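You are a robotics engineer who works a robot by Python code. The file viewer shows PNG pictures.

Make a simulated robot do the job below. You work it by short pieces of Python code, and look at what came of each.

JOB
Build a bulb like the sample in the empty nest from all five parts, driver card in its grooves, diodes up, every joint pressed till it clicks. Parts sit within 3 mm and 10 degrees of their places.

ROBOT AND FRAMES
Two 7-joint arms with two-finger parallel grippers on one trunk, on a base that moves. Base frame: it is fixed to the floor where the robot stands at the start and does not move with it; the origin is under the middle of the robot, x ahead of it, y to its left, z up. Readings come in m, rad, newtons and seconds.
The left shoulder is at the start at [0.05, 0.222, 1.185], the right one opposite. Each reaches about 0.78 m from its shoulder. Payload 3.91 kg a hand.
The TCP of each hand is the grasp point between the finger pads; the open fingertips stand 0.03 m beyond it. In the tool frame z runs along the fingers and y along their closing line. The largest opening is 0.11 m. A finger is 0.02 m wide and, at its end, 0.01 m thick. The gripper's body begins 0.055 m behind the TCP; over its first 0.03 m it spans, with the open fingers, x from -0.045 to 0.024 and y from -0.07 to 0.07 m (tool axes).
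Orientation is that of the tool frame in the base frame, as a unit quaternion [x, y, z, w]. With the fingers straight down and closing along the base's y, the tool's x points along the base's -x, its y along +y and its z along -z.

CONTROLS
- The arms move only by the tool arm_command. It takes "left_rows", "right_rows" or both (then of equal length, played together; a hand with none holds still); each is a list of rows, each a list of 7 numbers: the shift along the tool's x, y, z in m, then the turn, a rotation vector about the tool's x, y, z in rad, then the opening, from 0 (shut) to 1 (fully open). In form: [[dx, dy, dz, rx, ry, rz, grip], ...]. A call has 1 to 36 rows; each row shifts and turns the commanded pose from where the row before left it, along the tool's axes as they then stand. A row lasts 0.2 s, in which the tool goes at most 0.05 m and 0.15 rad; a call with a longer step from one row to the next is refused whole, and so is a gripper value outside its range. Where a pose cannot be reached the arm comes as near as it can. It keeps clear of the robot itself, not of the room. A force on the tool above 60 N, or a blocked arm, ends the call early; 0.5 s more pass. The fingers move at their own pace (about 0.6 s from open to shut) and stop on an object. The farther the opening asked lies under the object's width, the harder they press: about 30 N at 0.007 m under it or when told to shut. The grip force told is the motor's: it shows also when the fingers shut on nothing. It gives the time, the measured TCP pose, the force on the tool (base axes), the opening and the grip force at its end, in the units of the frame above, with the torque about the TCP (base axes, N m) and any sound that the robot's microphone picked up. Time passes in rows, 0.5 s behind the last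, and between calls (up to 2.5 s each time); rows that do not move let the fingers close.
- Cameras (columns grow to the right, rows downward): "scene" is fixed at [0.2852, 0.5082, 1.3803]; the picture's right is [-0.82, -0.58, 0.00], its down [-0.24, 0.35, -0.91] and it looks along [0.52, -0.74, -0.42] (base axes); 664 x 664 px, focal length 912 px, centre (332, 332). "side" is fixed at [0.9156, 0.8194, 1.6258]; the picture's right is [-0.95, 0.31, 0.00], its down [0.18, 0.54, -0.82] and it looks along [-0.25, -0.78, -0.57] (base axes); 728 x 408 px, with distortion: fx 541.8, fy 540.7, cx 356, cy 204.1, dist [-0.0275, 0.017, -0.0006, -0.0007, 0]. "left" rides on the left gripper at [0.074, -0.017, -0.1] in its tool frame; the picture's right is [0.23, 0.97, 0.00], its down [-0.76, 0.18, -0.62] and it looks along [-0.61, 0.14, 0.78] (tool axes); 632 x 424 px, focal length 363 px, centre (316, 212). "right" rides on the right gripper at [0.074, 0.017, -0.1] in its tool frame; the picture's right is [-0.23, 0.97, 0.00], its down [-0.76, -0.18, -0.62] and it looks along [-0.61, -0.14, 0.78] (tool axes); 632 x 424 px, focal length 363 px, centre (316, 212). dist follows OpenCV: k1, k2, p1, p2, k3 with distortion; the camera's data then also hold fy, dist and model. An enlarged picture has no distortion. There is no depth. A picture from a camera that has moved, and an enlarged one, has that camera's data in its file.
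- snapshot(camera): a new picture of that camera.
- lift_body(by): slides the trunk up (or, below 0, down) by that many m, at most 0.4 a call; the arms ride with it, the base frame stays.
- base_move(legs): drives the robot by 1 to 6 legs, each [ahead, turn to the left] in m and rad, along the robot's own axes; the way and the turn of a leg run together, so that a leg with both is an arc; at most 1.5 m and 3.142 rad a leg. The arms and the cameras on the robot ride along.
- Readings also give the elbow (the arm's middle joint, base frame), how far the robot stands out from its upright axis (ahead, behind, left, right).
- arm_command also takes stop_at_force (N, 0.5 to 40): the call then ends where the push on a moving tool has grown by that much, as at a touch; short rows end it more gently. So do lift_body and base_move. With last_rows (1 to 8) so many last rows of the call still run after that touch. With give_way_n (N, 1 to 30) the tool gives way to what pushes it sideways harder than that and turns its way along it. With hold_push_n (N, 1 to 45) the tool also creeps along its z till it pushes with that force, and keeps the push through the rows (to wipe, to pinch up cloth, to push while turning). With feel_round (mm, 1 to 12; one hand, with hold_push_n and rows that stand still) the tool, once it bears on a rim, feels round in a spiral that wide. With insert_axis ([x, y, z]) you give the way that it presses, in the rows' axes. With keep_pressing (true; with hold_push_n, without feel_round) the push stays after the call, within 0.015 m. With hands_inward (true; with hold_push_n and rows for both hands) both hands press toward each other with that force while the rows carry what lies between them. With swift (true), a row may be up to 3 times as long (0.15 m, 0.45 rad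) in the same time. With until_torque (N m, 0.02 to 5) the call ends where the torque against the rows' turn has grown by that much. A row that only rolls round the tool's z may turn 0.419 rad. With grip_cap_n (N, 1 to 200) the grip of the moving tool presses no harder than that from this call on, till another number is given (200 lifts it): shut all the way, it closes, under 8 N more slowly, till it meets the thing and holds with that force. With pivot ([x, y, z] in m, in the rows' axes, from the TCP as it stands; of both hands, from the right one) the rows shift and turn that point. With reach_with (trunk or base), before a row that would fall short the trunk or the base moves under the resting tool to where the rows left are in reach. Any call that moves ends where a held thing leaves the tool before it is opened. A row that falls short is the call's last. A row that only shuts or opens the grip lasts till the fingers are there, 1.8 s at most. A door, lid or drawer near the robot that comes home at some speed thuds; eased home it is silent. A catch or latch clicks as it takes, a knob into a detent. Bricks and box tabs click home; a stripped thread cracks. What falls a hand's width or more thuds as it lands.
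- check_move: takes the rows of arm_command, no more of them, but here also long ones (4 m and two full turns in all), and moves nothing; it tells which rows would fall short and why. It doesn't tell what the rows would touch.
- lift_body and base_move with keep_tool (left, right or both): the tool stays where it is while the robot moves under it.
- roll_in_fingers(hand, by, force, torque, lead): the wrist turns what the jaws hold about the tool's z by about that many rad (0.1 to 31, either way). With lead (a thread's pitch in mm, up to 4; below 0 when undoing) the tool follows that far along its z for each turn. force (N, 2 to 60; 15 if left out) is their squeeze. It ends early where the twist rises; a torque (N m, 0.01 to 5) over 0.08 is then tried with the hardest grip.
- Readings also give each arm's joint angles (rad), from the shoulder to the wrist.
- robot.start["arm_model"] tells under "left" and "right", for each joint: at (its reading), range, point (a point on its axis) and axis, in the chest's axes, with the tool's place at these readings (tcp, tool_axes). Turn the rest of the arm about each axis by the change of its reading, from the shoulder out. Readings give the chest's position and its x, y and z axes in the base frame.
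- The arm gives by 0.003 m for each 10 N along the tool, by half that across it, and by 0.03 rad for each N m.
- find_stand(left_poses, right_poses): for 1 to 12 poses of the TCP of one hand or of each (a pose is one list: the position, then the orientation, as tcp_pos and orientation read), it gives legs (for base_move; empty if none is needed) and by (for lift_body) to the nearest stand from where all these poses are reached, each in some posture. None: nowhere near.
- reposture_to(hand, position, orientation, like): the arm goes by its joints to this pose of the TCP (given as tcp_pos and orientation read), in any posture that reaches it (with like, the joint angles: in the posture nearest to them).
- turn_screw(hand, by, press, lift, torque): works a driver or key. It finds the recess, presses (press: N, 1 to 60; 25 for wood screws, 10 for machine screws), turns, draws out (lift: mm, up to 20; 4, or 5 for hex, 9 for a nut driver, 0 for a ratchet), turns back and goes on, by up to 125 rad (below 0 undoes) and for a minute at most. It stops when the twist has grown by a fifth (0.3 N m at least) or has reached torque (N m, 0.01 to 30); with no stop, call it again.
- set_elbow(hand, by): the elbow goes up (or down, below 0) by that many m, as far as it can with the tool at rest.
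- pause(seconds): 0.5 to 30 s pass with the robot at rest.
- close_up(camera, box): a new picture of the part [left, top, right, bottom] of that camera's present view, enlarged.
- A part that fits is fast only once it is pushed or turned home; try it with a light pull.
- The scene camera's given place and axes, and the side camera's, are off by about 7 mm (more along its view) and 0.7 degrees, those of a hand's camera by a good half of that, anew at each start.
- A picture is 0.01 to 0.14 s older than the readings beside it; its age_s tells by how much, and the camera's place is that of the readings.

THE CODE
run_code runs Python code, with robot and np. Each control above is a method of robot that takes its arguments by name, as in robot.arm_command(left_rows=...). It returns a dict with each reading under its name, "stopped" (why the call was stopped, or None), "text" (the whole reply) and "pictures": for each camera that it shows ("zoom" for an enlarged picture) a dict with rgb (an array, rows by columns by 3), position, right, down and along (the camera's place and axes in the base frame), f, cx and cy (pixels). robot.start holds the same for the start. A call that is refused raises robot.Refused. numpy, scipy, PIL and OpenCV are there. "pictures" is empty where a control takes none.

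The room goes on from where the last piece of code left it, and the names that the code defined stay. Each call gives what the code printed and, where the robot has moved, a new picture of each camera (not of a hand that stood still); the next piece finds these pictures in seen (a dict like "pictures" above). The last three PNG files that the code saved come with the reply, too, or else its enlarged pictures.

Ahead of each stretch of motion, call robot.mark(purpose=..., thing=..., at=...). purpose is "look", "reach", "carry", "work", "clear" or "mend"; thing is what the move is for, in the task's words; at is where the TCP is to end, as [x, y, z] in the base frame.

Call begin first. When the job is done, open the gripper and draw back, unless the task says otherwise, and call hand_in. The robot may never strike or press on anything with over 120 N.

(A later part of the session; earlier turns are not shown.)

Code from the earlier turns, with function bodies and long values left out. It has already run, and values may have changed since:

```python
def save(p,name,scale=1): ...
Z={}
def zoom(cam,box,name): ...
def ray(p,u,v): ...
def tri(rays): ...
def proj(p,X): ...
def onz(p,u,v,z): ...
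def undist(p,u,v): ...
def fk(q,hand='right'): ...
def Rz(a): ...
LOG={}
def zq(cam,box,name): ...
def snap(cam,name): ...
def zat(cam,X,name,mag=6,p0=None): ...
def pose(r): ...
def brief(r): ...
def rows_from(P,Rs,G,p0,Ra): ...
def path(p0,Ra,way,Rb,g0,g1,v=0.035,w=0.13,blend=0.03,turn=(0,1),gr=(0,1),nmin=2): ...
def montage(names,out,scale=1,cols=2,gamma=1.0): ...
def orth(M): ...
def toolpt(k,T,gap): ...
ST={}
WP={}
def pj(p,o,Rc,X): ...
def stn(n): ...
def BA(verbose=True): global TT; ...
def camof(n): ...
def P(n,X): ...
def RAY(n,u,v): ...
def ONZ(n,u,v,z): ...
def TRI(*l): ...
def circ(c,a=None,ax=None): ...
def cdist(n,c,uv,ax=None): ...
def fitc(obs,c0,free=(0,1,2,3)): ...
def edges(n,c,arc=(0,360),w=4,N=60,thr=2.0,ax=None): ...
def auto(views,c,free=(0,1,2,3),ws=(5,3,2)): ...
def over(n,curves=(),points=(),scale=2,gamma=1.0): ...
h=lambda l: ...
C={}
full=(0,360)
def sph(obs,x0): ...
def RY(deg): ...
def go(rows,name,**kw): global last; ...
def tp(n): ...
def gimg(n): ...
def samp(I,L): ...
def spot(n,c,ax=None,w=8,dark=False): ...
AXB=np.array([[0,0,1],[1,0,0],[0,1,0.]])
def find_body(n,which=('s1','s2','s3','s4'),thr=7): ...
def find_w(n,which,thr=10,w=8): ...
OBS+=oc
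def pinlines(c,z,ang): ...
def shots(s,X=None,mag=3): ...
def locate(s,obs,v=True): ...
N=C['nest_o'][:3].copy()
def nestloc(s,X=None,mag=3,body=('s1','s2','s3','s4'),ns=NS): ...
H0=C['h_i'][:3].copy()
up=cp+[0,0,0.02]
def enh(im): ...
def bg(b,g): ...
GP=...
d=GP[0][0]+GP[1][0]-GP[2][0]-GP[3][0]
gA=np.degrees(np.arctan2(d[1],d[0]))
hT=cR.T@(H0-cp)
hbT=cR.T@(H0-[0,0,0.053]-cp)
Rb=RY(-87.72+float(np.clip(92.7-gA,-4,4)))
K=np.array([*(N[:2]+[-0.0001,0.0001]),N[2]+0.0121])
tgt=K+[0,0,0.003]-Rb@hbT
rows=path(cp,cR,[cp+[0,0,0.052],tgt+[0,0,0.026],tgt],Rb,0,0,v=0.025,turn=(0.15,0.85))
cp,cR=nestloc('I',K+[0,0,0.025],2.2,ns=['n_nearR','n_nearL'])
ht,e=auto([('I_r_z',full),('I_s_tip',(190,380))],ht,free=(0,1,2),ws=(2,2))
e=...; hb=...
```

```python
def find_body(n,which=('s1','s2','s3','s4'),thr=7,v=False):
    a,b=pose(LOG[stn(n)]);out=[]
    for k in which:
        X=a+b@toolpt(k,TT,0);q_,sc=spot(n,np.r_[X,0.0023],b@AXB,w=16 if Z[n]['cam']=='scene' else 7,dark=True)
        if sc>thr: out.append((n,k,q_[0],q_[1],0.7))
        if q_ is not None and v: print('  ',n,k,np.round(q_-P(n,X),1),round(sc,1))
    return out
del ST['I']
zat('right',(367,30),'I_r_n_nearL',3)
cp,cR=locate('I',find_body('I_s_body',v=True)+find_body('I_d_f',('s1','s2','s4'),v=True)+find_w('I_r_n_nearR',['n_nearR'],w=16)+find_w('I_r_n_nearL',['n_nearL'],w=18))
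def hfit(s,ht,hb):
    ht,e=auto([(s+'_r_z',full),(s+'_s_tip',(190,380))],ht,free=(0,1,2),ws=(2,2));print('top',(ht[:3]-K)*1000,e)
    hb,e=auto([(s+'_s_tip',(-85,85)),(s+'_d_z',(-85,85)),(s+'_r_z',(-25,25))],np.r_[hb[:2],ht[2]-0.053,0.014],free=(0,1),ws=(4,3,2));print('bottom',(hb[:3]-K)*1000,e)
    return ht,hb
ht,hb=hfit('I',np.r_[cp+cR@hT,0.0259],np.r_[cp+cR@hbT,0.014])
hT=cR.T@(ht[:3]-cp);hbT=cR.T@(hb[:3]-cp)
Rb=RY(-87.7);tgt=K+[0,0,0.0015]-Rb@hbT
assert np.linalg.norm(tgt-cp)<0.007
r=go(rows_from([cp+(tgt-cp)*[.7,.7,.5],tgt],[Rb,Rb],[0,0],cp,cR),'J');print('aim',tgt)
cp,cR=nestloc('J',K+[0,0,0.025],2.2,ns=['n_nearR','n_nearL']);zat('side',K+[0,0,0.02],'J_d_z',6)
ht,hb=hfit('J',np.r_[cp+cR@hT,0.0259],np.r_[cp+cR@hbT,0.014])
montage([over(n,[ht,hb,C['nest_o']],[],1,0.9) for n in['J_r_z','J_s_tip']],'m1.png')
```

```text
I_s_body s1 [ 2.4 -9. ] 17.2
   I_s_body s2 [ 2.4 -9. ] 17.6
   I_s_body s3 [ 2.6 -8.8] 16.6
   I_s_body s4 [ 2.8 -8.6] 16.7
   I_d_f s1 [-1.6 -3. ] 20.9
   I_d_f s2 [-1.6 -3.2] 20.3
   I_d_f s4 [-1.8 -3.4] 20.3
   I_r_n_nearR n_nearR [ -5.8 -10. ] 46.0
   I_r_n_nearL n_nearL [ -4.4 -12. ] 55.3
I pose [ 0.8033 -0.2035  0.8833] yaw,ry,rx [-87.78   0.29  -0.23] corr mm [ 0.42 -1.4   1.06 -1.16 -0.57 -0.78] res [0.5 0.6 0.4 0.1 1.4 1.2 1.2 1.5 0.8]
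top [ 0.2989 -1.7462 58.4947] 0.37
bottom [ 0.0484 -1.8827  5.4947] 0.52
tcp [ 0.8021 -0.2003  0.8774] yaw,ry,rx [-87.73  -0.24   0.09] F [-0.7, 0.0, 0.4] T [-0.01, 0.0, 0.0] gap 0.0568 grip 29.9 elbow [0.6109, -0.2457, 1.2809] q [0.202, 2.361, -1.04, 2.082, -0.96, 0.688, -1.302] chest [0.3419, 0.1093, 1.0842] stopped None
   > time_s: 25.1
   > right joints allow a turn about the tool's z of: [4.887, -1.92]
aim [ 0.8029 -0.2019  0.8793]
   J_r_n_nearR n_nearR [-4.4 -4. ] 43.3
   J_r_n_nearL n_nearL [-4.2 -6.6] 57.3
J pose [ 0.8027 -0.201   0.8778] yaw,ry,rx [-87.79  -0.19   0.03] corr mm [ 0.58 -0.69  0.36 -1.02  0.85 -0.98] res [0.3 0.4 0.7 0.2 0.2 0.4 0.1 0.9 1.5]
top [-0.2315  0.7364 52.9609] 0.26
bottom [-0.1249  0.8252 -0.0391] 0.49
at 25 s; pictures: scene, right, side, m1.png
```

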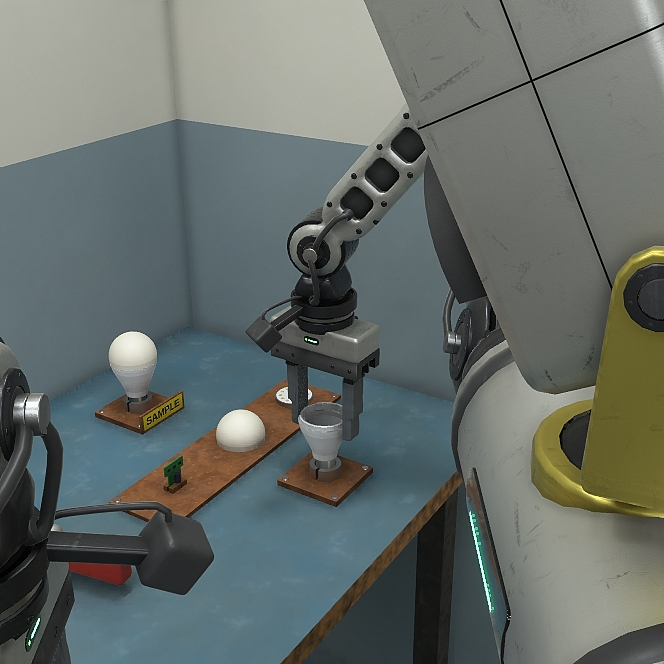

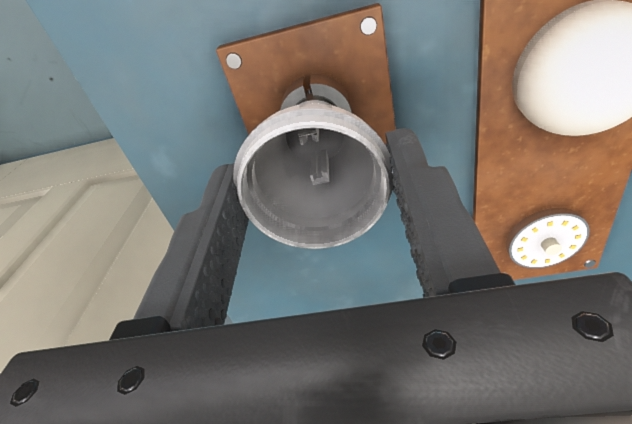

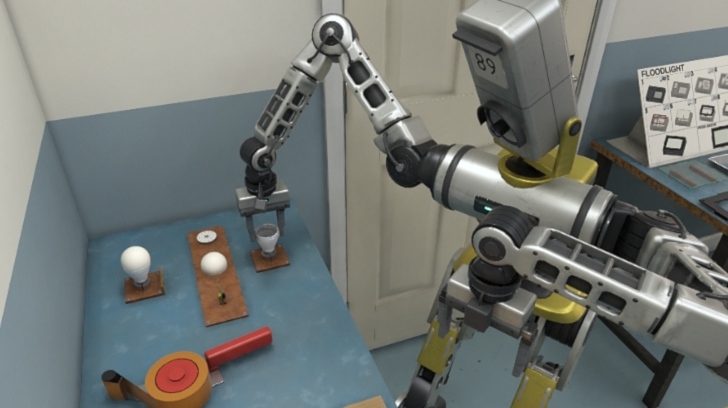

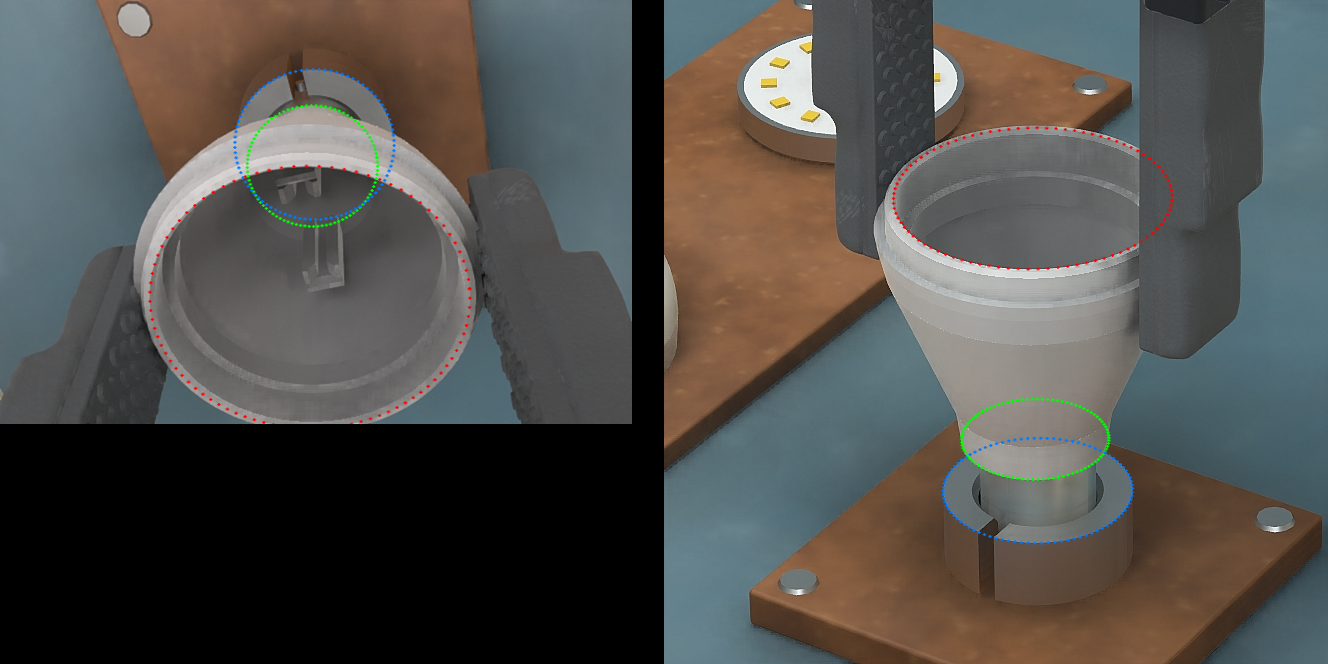

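```python
cp,cR=ST['J'];hT=cR.T@(ht[:3]-cp);hbT=cR.T@(hb[:3]-cp)
robot.mark(purpose='work',thing='press the housing onto the cap',at=(cp+[0,-0.0006,-0.005]).tolist())
rows=[[-0.0006,0.0001,0.001,0,0,0,0]]+[[0,0,0.0015,0,0,0,0]]*9
r=go(rows,'K',stop_at_force=28)
cp,cR=nestloc('K',K+[0,0,0.02],2.2,ns=['n_nearR','n_nearL']);zat('side',K+[0,0,0.02],'K_d_z',6)
ht,hb=hfit('K',np.r_[cp+cR@hT,0.0259],np.r_[cp+cR@hbT,0.014])
montage([over(n,[ht,hb,C['nest_o']],[],1,0.9) for n in['K_r_z','K_s_tip']],'m1.png')
```

```text
tcp [ 0.802  -0.2003  0.8718] yaw,ry,rx [-87.73  -0.57  -0.23] F [-0.3, -0.4, 19.9] T [0.01, 0.0, 0.01] gap 0.0568 grip 30.5 elbow [0.6172, -0.2448, 1.2782] q [0.185, 2.342, -1.04, 2.075, -0.977, 0.667, -1.288] chest [0.3406, 0.1089, 1.0846] stopped None
   > time_s: 27.4
   > right joints allow a turn about the tool's z of: [5.061, -1.92]
   > heard: snap
   K_r_n_nearR n_nearR [-11.4  -1.2] 44.2
   K_r_n_nearL n_nearL [-13.   -5.6] 50.4
K pose [ 0.8038 -0.201   0.8719] yaw,ry,rx [-87.79  -0.51  -0.15] corr mm [ 1.84 -0.75  0.06  1.38  1.15 -1.09] res [0.5 0.1 0.5 0.7 0.5 0.5 0.2 1.  4. ]
top [ 1.1213  0.6894 47.6052] 0.47
bottom [ 0.5917  0.5292 -5.3948] 0.26
at 27 s; pictures: scene, right, side, m1.png
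```

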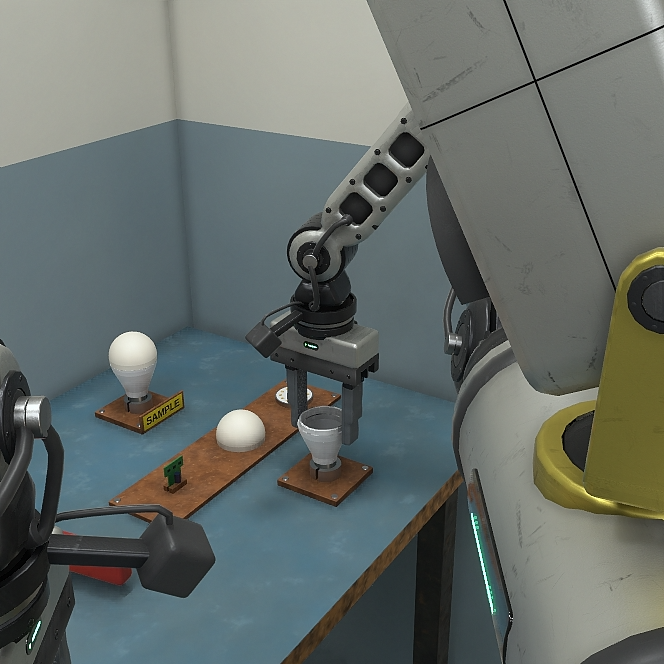

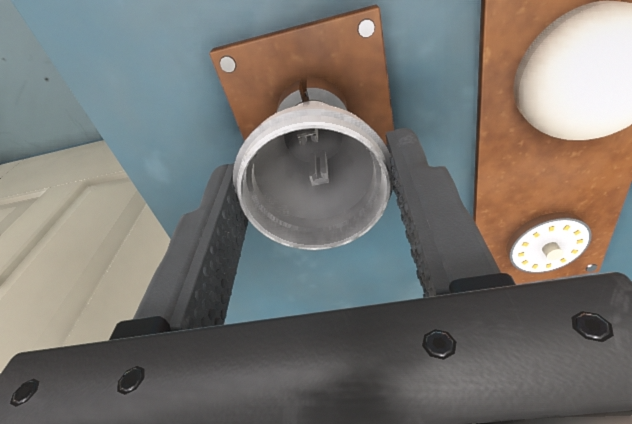

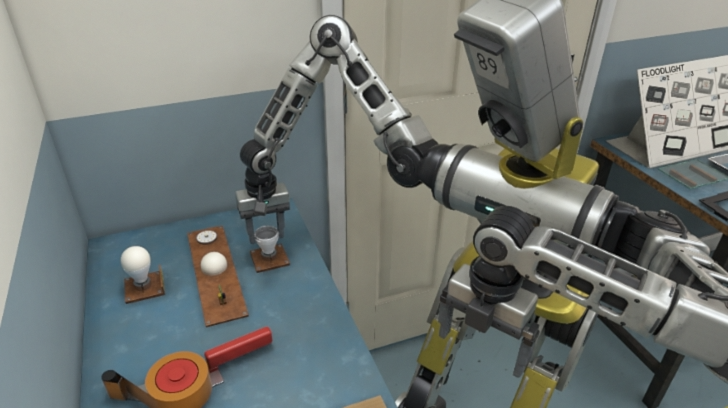

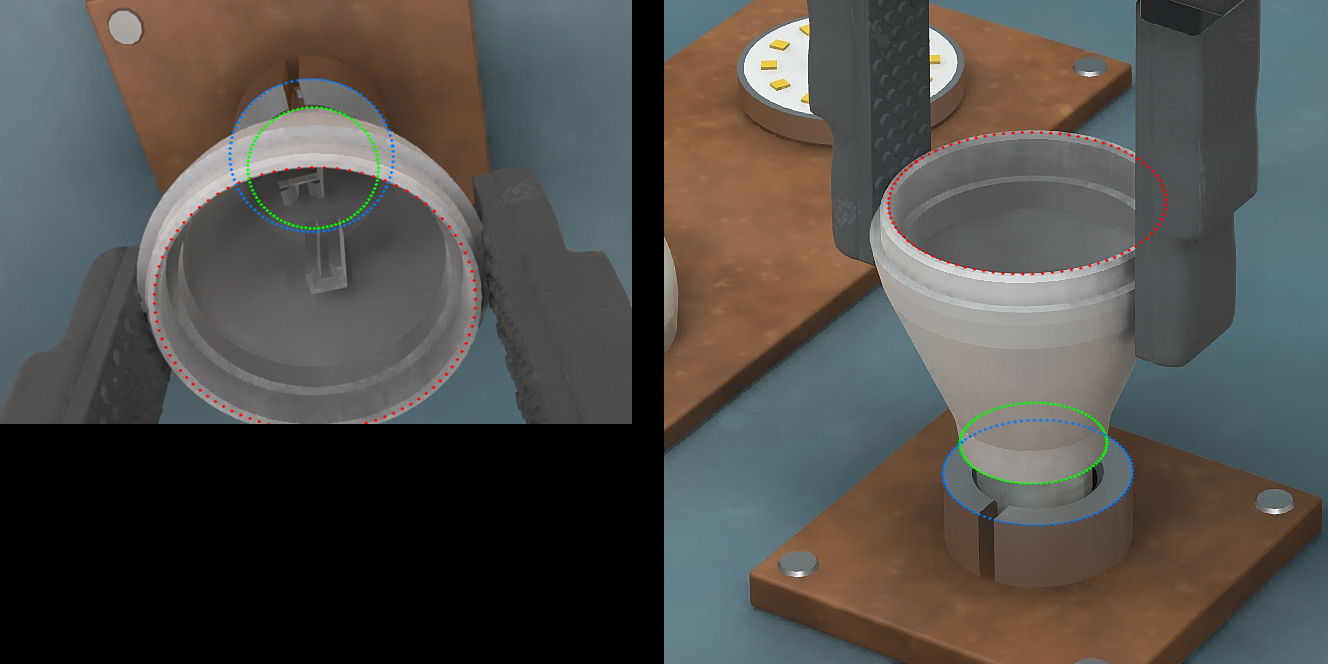

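```python
zat('right',N+[0,0.012,-0.004],'K_r_pin',6);zat('side',N,'K_d_pin',6)
robot.mark(purpose='work',thing='light pull on the housing to check its joint',at=(ST['K'][0]+[0,0,0.003]).tolist())
r=go([[0,0,-0.003,0,0,0,0],[0,0,-0.003,0,0,0,0],[0,0,-0.002,0,0,0,0]],'L0')
dz=float(np.clip(ST['K'][0][2]+0.0035-r['right_tcp_pos'][2],0,0.004))
if dz>0.001: r=go([[0,0,-dz/2,0,0,0,0]]*2,'L',stop_at_force=6)
LOG['L']=r
cp,cR=nestloc('L',K+[0,0,0.02],2.2,ns=['n_nearR','n_nearL']);zat('side',K+[0,0,0.02],'L_d_z',6)
ht,hb=hfit('L',np.r_[cp+cR@hT,0.0259],np.r_[cp+cR@hbT,0.014])
zat('right',N+[0,0.012,-0.004],'L_r_pin',6)
montage([over(n,[pinlines(N,N[2]-0.008,92.7),pinlines(N,hb[2]-0.015,92.7)],[],1,0.8) for n in['K_r_pin','L_r_pin']],'m1.png')
```

```text
tcp [ 0.8021 -0.2005  0.8722] yaw,ry,rx [-87.73  -0.32   0.01] F [0.8, 0.0, 3.3] T [0.0, 0.0, 0.0] gap 0.0567 grip 30.3 elbow [0.6172, -0.243, 1.2789] q [0.192, 2.346, -1.04, 2.077, -0.972, 0.674, -1.292] chest [0.3423, 0.1081, 1.0846] stopped None
   > time_s: 28.3
   > right joints allow a turn about the tool's z of: [4.887, -1.92]
tcp [ 0.8031 -0.2005  0.8742] yaw,ry,rx [-87.73  -0.4    0.09] F [0.8, 0.9, -0.3] T [0.02, -0.11, 0.0] gap 0.0567 grip 30.3 elbow [0.6119, -0.2436, 1.2814] q [0.199, 2.353, -1.042, 2.079, -0.969, 0.679, -1.297] chest [0.3425, 0.108, 1.0848] stopped None
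   > time_s: 28.9
   > right joints allow a turn about the tool's z of: [4.887, -1.92]
   L_r_n_nearR n_nearR [-3.4 -5.8] 40.6
   L_r_n_nearL n_nearL [ -2.4 -10. ] 52.5
L pose [ 0.8036 -0.2015  0.8739] yaw,ry,rx [-87.75  -0.26   0.03] corr mm [ 0.45 -0.96 -0.25 -0.99  2.5  -0.25] res [0.4 0.3 0.1 0.6 0.2 0.3 0.1 0.6 4.2]
top [ 0.7751  0.2928 49.6725] 0.46
bottom [ 0.0522  0.1113 -3.3275] 0.48
at 29 s; pictures: scene, side, m1.png
```

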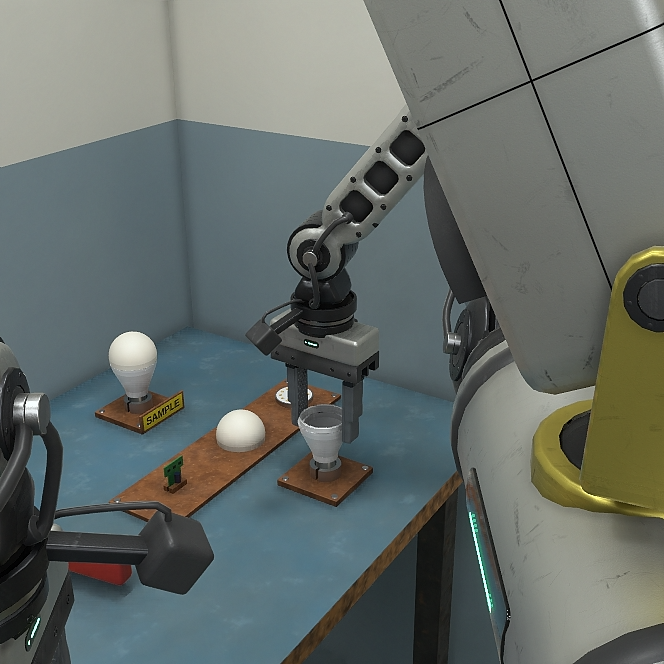

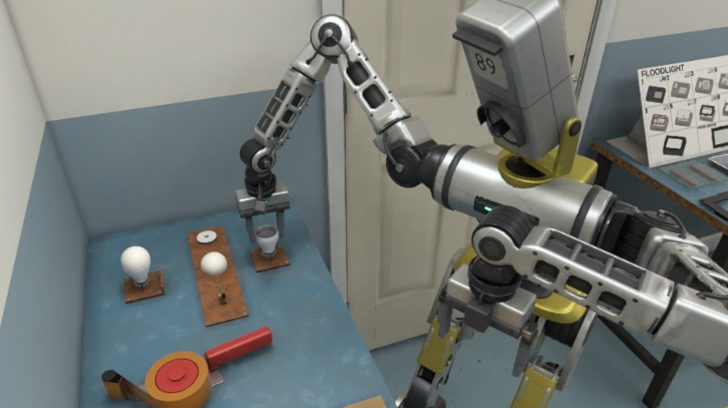

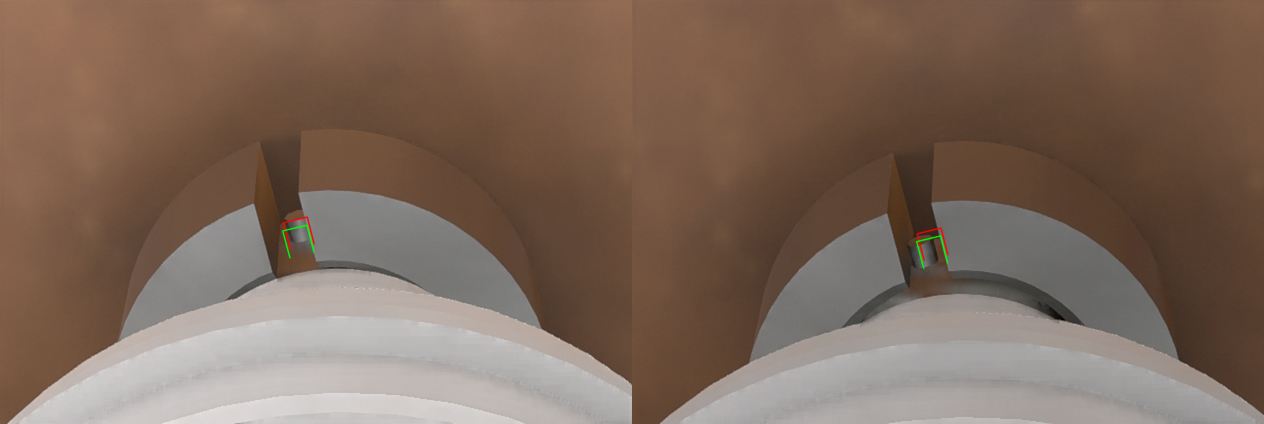

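```python
OBS[:]=[o for o in OBS if not(o[0] in('C_s_body','C_d_f'))]
for s in 'CDEFGHIJKL':
    ST.pop(s,None)
    OBS+=find_body(s+'_s_body',('s1','s2','s3') if s in 'CD' else ('s1','s2','s3','s4'))+find_body(s+'_d_f',('s1','s2','s4'))
    for k in ['n_nearL','n_nearR']+(['n_farL'] if s in 'EF' else []):
        if s+'_r_'+k in Z: OBS+=find_w(s+'_r_'+k,[k],w=16,thr=15)
BA()
```

```text
E_r_n_nearL n_nearL [ 0.6 -8.8] 46.5
   E_r_n_nearR n_nearR [ 0.2 -3.2] 30.9
   E_r_n_farL n_farL [ 0.4 -3.2] 32.5
   F_r_n_nearL n_nearL [-4.2 -9.2] 40.9
   F_r_n_nearR n_nearR [-3.  -3.2] 28.7
   F_r_n_farL n_farL [-3.6 -1.4] 27.2
   I_r_n_nearL n_nearL [ -4.4 -12. ] 55.3
   I_r_n_nearR n_nearR [ -5.8 -10. ] 46.0
   J_r_n_nearL n_nearL [-4.2 -6.6] 57.3
   J_r_n_nearR n_nearR [-4.4 -4. ] 43.3
   K_r_n_nearL n_nearL [-13.   -5.6] 50.4
   K_r_n_nearR n_nearR [-11.4  -1.2] 44.2
   L_r_n_nearL n_nearL [ -2.4 -10. ] 52.5
   L_r_n_nearR n_nearR [-3.4 -5.8] 40.6
chi2 102.21615129438723 n 280
[[-0.0027  0.0017 -0.0019  0.0011 -0.0076  0.0059]
 [-0.0027 -0.001   0.0023  0.0068 -0.0021 -0.0028]
 [ 0.0005  0.0017  0.0058  0.0005 -0.0061 -0.0039]]
T [ 0.0232  0.046   0.0253 -0.0644  0.0097  0.0008  0.0298]
A [0.7453 0.0972 0.951 ] [-0.0001 -0.0001  0.      0.0005 -0.0002  0.0004]
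B [ 0.8787 -0.1489  0.9395] [-0.0003 -0.0004  0.0005  0.0007  0.0009 -0.0002]
C [ 0.9359 -0.256   0.8329] [-0.0006  0.0007  0.0002  0.0003 -0.0003 -0.0007]
D [ 0.9371 -0.2544  0.8326] [-0.     -0.0012 -0.0004  0.0009 -0.0002 -0.0005]
E [ 0.8025 -0.202   0.8514] [-0.0005 -0.      0.0004  0.0001 -0.0002 -0.0017]
F [ 0.8023 -0.2022  0.8346] [-0.0001 -0.0003  0.0002  0.0023 -0.0009 -0.0004]
G [ 0.9304 -0.1399  0.85  ] [ 0.0003  0.0005  0.0005 -0.0002  0.0011  0.0009]
H [ 0.9301 -0.14    0.8499] [-0.      0.0003  0.0005 -0.0001  0.0006  0.0009]
I [ 0.8031 -0.203   0.8832] [ 0.0002 -0.0009  0.001   0.0001 -0.0016  0.001 ]
J [ 0.8024 -0.2005  0.8778] [ 0.0003 -0.0002  0.0004  0.0001  0.      0.0004]
K [ 0.8035 -0.2006  0.8719] [ 0.0015 -0.0003  0.0001  0.0014  0.0004 -0.001 ]
L [ 0.8032 -0.201   0.874 ] [ 0.0001 -0.0005 -0.0002 -0.0011  0.0017 -0.    ]
cap [ 0.9357 -0.2538  0.8119]
knob [ 0.9397 -0.3197  0.7997]
n_farL [ 0.8373 -0.232   0.7882]
n_farR [ 0.7713 -0.235   0.7882]
n_nearL [ 0.8343 -0.1656  0.7882]
n_nearR [ 0.7681 -0.1692  0.7881]
t_farL [ 0.9784 -0.3547  0.7865]
t_farR [ 0.9026 -0.3583  0.7865]
t_nearL [ 0.9626 -0.029   0.7865]
t_nearR [ 0.8866 -0.0327  0.7865]
  big ('B_r_nest', 'n_nearL', 383.0, 65.0, 0.6) [-0.2552 -2.2167]
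at 29 s; pictures: none, as the robot has not moved
```

```python
def cardm(top,Rc_,side):
    L=np.array([[side*0.0008,y,z] for y,z in[(-.015,0),(.015,0),(.015,-.012),(.01,-.012),(.01,-.034),(-.01,-.034),(-.01,-.012),(-.015,-.012),(-.015,0)]])
    return top+L@Rc_.T
a,e=TRI(('s_card',390,231),('A_r_card',196,355));b,e2=TRI(('s_card',395,287),('A_r_card',238,309));print(a,e,b,e2)
b2=ONZ('s_card',498,155,a[2]);print(b2,np.linalg.norm(a-b2))
cardTop=(a+b2)/2+[0.0008,0,0];cardR=Rz(np.radians(2.7));print(cardTop)
montage([over(n,[cardm(cardTop,cardR,-1),cardm(cardTop,cardR,1)],[],1.5,0.8)[y0:y0+636,x0:x0+600] for n,x0,y0 in[('s_card',350,100),('A_r_card',0,0),('G_r_card',150,0)]],'m1.png',cols=3)
montage([over(n,[np.r_[WP['n_nearL'],0.0032]],[],1) for n in['E_r_n_nearL','L_r_n_nearL']],'m2.png')
```

```text
[ 0.9246 -0.0681  0.8204] [0.02 0.02] [ 0.9258 -0.069   0.8073] [0.03 0.03]
[ 0.9262 -0.0977  0.8204] 0.029707111886782784
[ 0.9262 -0.0829  0.8204]
at 29 s; pictures: m1.png, m2.png
```

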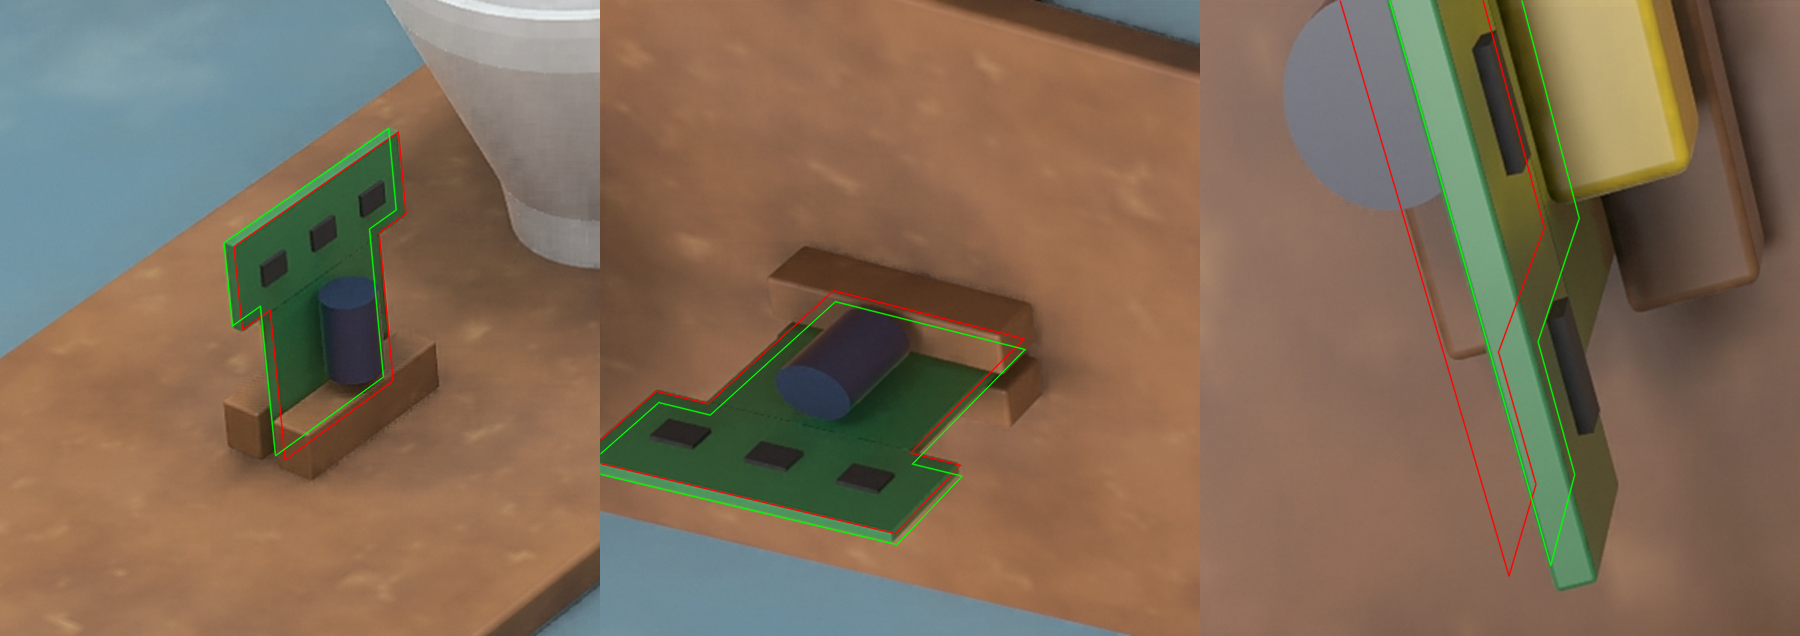

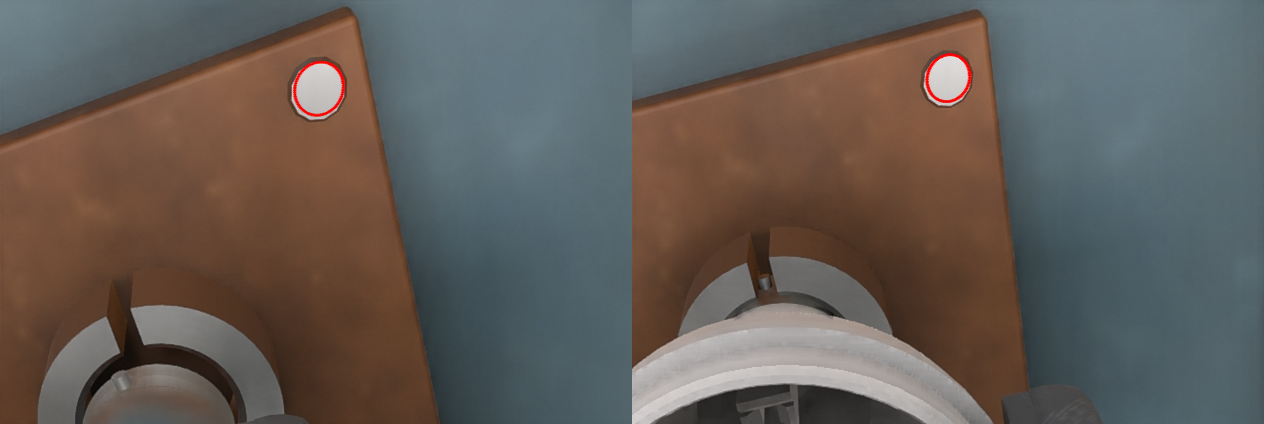

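```python
def find_w(n,which,thr=10,w=8,v=False):
    out=[]
    for k in which:
        q_,sc=spot(n,np.r_[WP[k],{'cap':0.009,'knob':0.005}.get(k,0.00345)],w=w)
        if sc>thr: out.append((n,k,q_[0],q_[1],0.8))
        if q_ is not None and v: print('  ',n,k,np.round(q_-P(n,WP[k]),1),round(sc,1))
    return out
for i,o in enumerate(OBS):
    if Z[o[0]]['cam']=='right' and o[1][:2] in('n_','t_'):
        f=find_w(o[0],[o[1]],w=4,v=True)
        if f: OBS[i]=f[0]
BA()
C['nest_o'],e=auto([('s_nest',full),('d_nest',full),('B_r_nest',full)],C['nest_o']);N=C['nest_o'][:3].copy();K=N+[0,0,0.0121];print('nest',N,e)
a,e=TRI(('G_r_card',350,390),('s_card',495,154));print(a,e)
b=ONZ('s_card',387,229.5,a[2]);print(b,np.linalg.norm(a-b))
cardTop=a+cardR@[0,0.0149,0];print(cardTop)
montage([over(n,[cardm(cardTop,cardR,-1),cardm(cardTop,cardR,1)],[],1.5,0.8)[y0:y0+636,x0:x0+600] for n,x0,y0 in[('s_card',350,100),('d_near',250,0),('G_r_card',150,0)]],'m1.png',cols=3)
```

```text
A_r_card t_nearR [-0.8  0.4] 55.6
   B_r_nest n_nearR [-0.6 -0.2] 68.0
   B_r_nest n_nearL [0.  1.4] 65.5
   B_r_nest n_farR [0.  0.8] 56.4
   B_r_nest n_farL [0.2 0. ] 56.4
   B_r_led t_farL [1. 2.] 28.7
   B_r_led t_farR [0.4 2.2] 31.2
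   C_r_led t_farL [-0.2  0. ] 29.0
   C_r_n n_farL [-2.  -1.6] 56.7
   E_r_n_nearL n_nearL [-1.2  2.2] 153.4
   E_r_n_nearR n_nearR [-2.  -0.6] 85.3
   E_r_n_farL n_farL [ 0.  -0.2] 65.8
   F_r_n_nearL n_nearL [0.4 2.4] 146.0
   F_r_n_nearR n_nearR [-1.2 -1.4] 81.1
   F_r_n_farL n_farL [ 0.8 -0.4] 56.9
   I_r_n_nearL n_nearL [0. 3.] 168.7
   I_r_n_nearR n_nearR [-0.8  0.4] 121.8
   J_r_n_nearL n_nearL [-0.6  2.4] 170.0
   J_r_n_nearR n_nearR [-0.6 -0.4] 108.0
   K_r_n_nearL n_nearL [-0.4  2.2] 152.9
   K_r_n_nearR n_nearR [-1.  -1.2] 114.6
   L_r_n_nearL n_nearL [-1.   2.2] 165.4
   L_r_n_nearR n_nearR [-1.4 -1. ] 112.1
chi2 76.5589380984611 n 280
[[-0.0027  0.0015 -0.0022  0.0013 -0.0077  0.0058]
 [-0.0032 -0.0009  0.0021  0.0069 -0.0025 -0.0028]
 [ 0.0005  0.0017  0.0058  0.001  -0.0059 -0.0039]]
T [ 0.0231  0.046   0.0252 -0.0644  0.0097  0.0008  0.0297]
A [0.7453 0.0972 0.951 ] [-0.0001 -0.0001  0.      0.0005 -0.0002  0.0004]
B [ 0.8787 -0.1489  0.9394] [-0.0003 -0.0004  0.0004  0.0008  0.0009 -0.0003]
C [ 0.936  -0.2561  0.8328] [-0.0005  0.0006  0.0001 -0.0002 -0.001  -0.001 ]
D [ 0.9371 -0.2544  0.8326] [-0.     -0.0012 -0.0004  0.0009 -0.0002 -0.0005]
E [ 0.8025 -0.202   0.8514] [-0.0005 -0.      0.0004  0.0001 -0.0008 -0.0015]
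F [ 0.8023 -0.2021  0.8347] [-0.0001 -0.0002  0.0003  0.0019 -0.0006 -0.0002]
G [ 0.9304 -0.1399  0.85  ] [ 0.0003  0.0005  0.0005 -0.0002  0.0011  0.0009]
H [ 0.9301 -0.14    0.8499] [-0.      0.0003  0.0005 -0.0001  0.0006  0.0009]
I [ 0.803  -0.2029  0.8832] [ 0.0001 -0.0008  0.001   0.0009 -0.0014 -0.0001]
J [ 0.8024 -0.2004  0.8778] [ 0.0003 -0.0001  0.0004  0.0004  0.0001 -0.    ]
K [ 0.8035 -0.2006  0.8719] [ 0.0015 -0.0003  0.0001  0.0013  0.0006 -0.0001]
L [ 0.8033 -0.201   0.874 ] [ 0.0002 -0.0005 -0.0002 -0.0009  0.0013  0.0006]
cap [ 0.9358 -0.254   0.8119]
knob [ 0.9397 -0.3197  0.7996]
n_farL [ 0.8374 -0.2319  0.7882]
n_farR [ 0.7713 -0.2351  0.7883]
n_nearL [ 0.8342 -0.1658  0.7882]
n_nearR [ 0.7681 -0.169   0.7882]
t_farL [ 0.9786 -0.3549  0.7865]
t_farR [ 0.9027 -0.3586  0.7865]
t_nearL [ 0.9626 -0.029   0.7865]
t_nearR [ 0.8866 -0.0328  0.7865]
nest [ 0.8028 -0.2005  0.8015] 0.24
[ 0.9282 -0.099   0.8193] [0. 0.]
[ 0.9268 -0.0694  0.8193] 0.0296325335635986
[ 0.9275 -0.0841  0.8193]
at 29 s; pictures: m1.png
```

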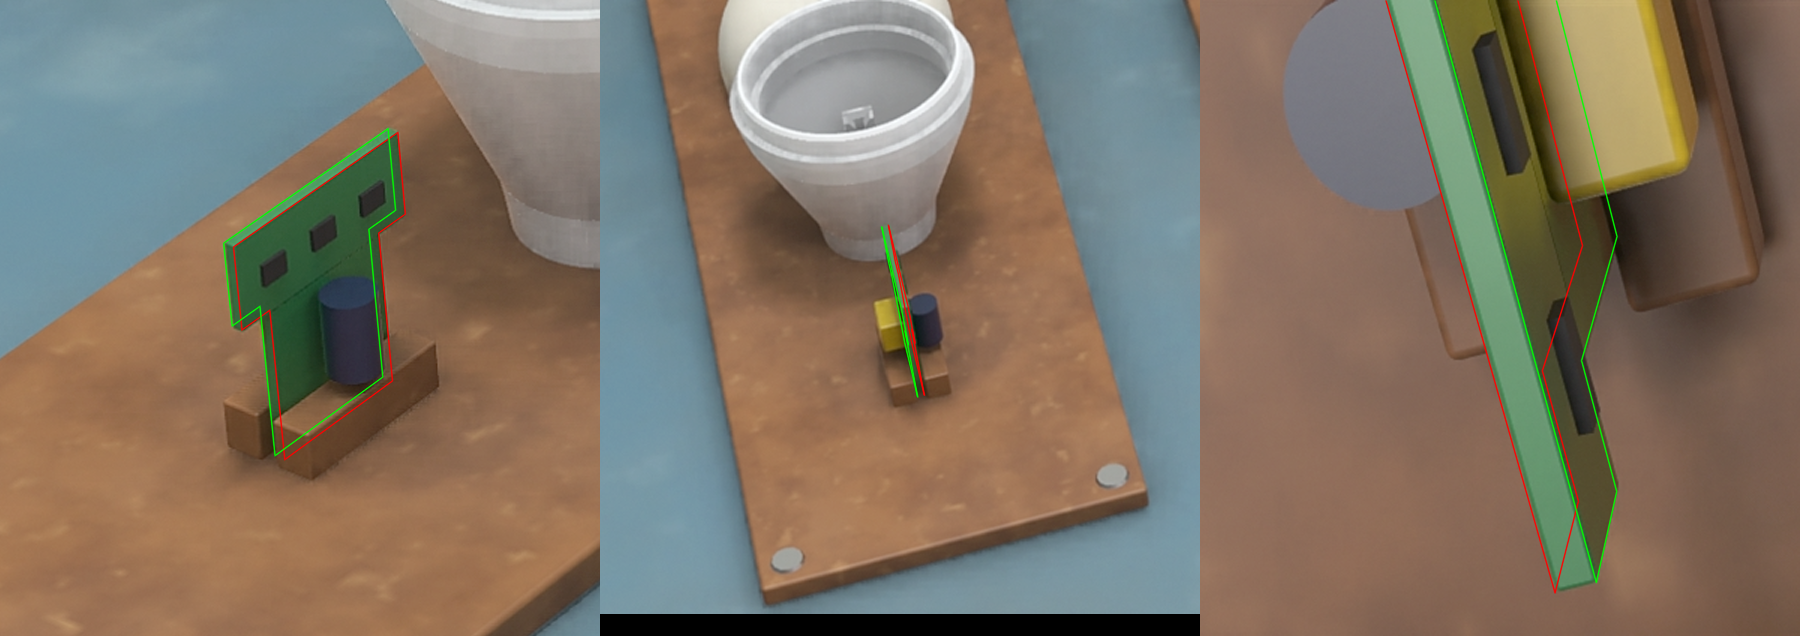

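```python
robot.mark(purpose='work',thing='seat the housing and cap in the nest',at=[0.8028,-0.2012,0.872])
r=go([[0,-0.0004,0.0018,0,0,0,0],[0,0,0.0018,0,0,0,0]],'M',stop_at_force=6)
cp,cR=nestloc('M',K+[0,0,0.02],2.2,ns=['n_nearR','n_nearL']);zat('side',K+[0,0,0.02],'M_d_z',6)
ht,hb=hfit('M',np.r_[cp+cR@hT+[0,0,0.0004],0.0259],np.r_[cp+cR@hbT,0.014])
assert hb[2]-K[2]<-0.0045
up=cp+[0,0,0.02]
robot.mark(purpose='clear',thing='bulb housing',at=up.tolist())
r=go([[0,0,-0.0005,0,0,0,0.58],[0,0,0,0,0,0,0.64],[0,0,-0.007,0,0,0,0.68],[0,0,-0.013,0,0,0,0.68]],'N0')
tgt=cardTop+[0,0,0.0205]
rows=path(up,cR,[[up[0],up[1],0.922],tgt+[0,0,0.055],tgt],RY(-87.3),0.68,0.2,v=0.028,blend=0.025,turn=(0.1,0.7),gr=(0.3,0.75))
robot.mark(purpose='reach',thing='driver card',at=tgt.tolist())
r=go(rows,'N');print('aim',tgt)
cp,cR=nestloc('N',cardTop-[0,0,0.012],3,ns=['n_nearR','n_nearL'])
print('card in tool mm',cR.T@(cardTop-cp)*1000)
zat('scene',K+[0,0,0.02],'N_s_h',6);zat('side',K+[0,0,0.02],'N_d_h',6);zat('right',K+[0,0,0.03],'N_r_h',2.5)
ht,e=auto([('N_s_h',full),('N_d_h',(-90,90)),('N_r_h',full)],np.r_[K+[0,0,0.048],0.0259],free=(0,1,2),ws=(2,2));print('housing top',(ht[:3]-K)*1000,e)
montage([over(n,[cardm(cardTop,cardR,-1),cardm(cardTop,cardR,1)],tp(n),1,0.8) for n in['N_r_z','N_s_tip']]+[over(n,[ht],[],1) for n in['N_r_h','N_s_h']],'m1.png')
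```

```text
tcp [ 0.8028 -0.2006  0.873 ] yaw,ry,rx [-87.73  -0.32   0.01] F [1.6, -0.5, 3.3] T [-0.04, -0.08, 0.0] gap 0.0567 grip 29.8 elbow [0.6153, -0.2452, 1.2798] q [0.19, 2.347, -1.04, 2.079, -0.974, 0.672, -1.29] chest [0.3423, 0.1081, 1.0849] stopped None
   > time_s: 29.7
   > right joints allow a turn about the tool's z of: [4.887, -1.92]
M pose [ 0.8032 -0.2008  0.8724] yaw,ry,rx [-87.75  -0.37   0.  ] corr mm [ 0.41 -0.2  -0.63 -0.1  -0.78 -0.37] res [0.2 0.2 0.2 0.  0.2 0.1 0.5 0.2 0.3]
top [ 0.6964  0.5915 48.2646] 0.5
bottom [-0.1624  0.4772 -4.7354] 0.27
tcp [ 0.8014 -0.2008  0.8924] yaw,ry,rx [-87.73  -0.33  -0.16] F [0.7, 0.3, -0.6] T [-0.01, 0.02, 0.0] gap 0.0749 grip 0.0 elbow [0.6004, -0.2431, 1.2873] q [0.236, 2.391, -1.031, 2.084, -0.937, 0.733, -1.318] chest [0.3424, 0.108, 1.0848] stopped None
   > time_s: 31.1
   > right joints allow a turn about the tool's z of: [4.712, -1.92]
tcp [ 0.926  -0.0843  0.8375] yaw,ry,rx [-87.24   0.15  -0.49] F [-0.7, 0.2, 0.5] T [0.05, 0.01, -0.02] gap 0.0217 grip 0.0 elbow [0.7342, -0.198, 1.2098] q [-0.525, 2.129, -0.159, 1.674, -1.03, 0.86, -0.997] chest [0.3418, 0.108, 1.0867] stopped None
   > time_s: 33.8
   > right joints allow a turn about the tool's z of: [4.538, -2.094]
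aim [ 0.9275 -0.0841  0.8398]
N pose [ 0.927  -0.0838  0.8386] yaw,ry,rx [-87.37   0.15  -0.4 ] corr mm [ 0.97  0.52  1.1   1.55  0.06 -2.18] res [0.5 0.1 0.4 0.3 0.5 0.2 0.5 0.3 0.3]
card in tool mm [-0.2517  0.606  19.3264]
housing top [-0.4104  0.384  48.1405] 0.18
at 34 s; pictures: scene, right, side, m1.png
```

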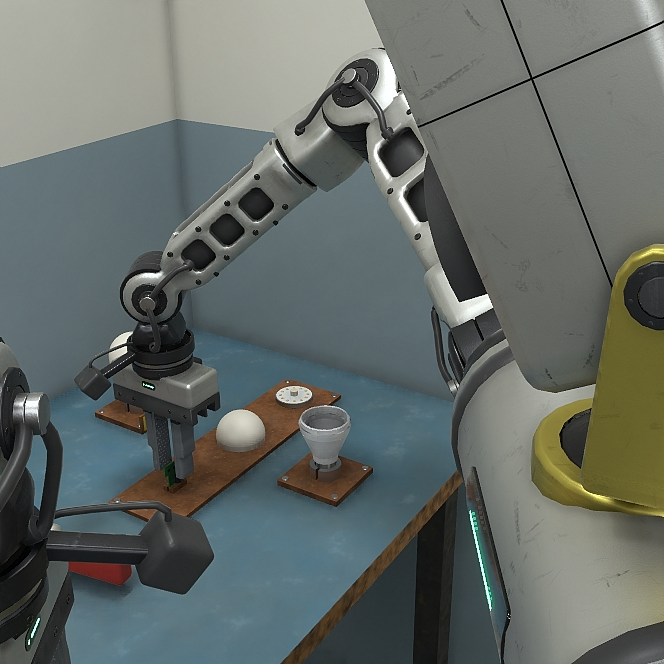

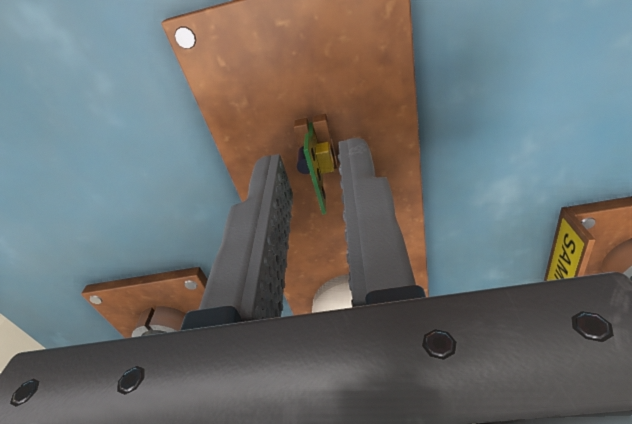

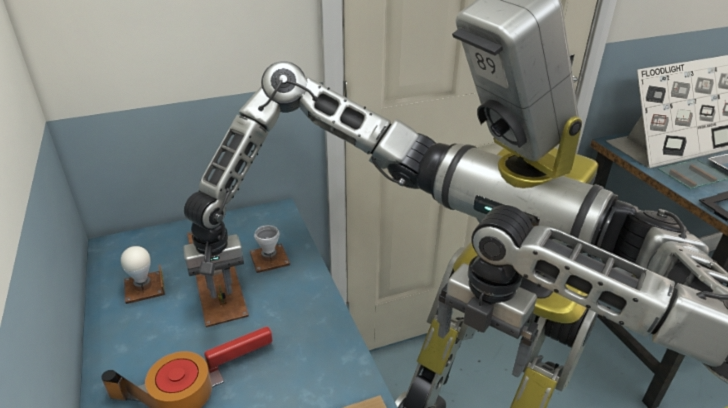

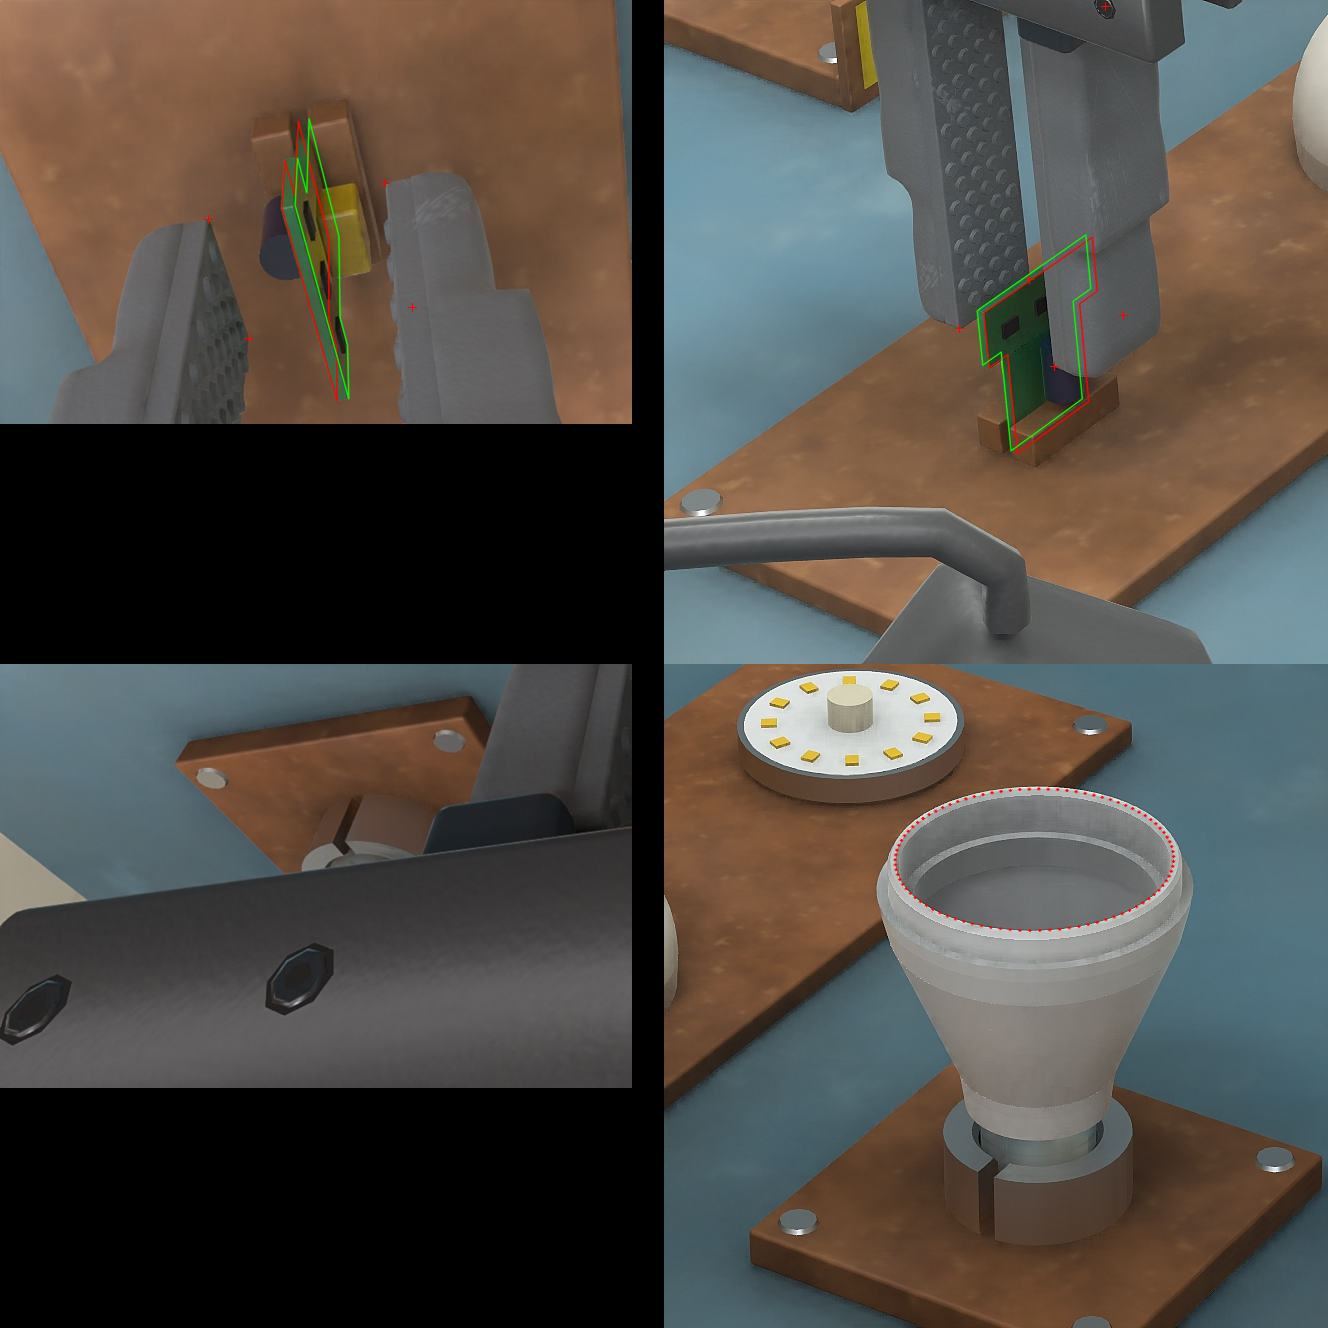

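```python
HN=ht.copy()
robot.mark(purpose='reach',thing='driver card',at=ST['N'][0].tolist())
r=go([[0,0,0,0,0,0,0.06],[0,0,0,0,0,0,0.0],[0,0,0,0,0,0,0.0]],'O',grip_cap_n=24)
cp,cR=nestloc('O',cardTop-[0,0,0.012],3,ns=['n_nearR','n_nearL','t_nearR'])
print('card in tool mm',cR.T@(cardTop-cp)*1000)
montage([over(n,[cardm(cardTop,cardR,-1),cardm(cardTop,cardR,1)],[],1,0.8) for n in['O_r_z','O_s_tip']],'m1.png')
```

```text
tcp [ 0.9262 -0.0839  0.837 ] yaw,ry,rx [-87.08   0.07  -0.41] F [0.1, 0.1, -0.1] T [-0.02, 0.01, 0.0] gap 0.0003 grip 30.5 elbow [0.7325, -0.1989, 1.2089] q [-0.527, 2.128, -0.159, 1.674, -1.031, 0.86, -1.0] chest [0.3419, 0.1081, 1.0866] stopped None
   > time_s: 34.8
   > right joints allow a turn about the tool's z of: [4.538, -2.094]
O pose [ 0.9269 -0.0837  0.8382] yaw,ry,rx [-87.06   0.12  -0.29] corr mm [0.74 0.21 1.19 2.02 0.82 0.48] res [0.5 0.1 0.2 0.8 0.7 0.5 0.7 0.3 0.8 1.1]
card in tool mm [-0.3846  0.6151 18.9183]
at 35 s; pictures: scene, right, side, m1.png
```

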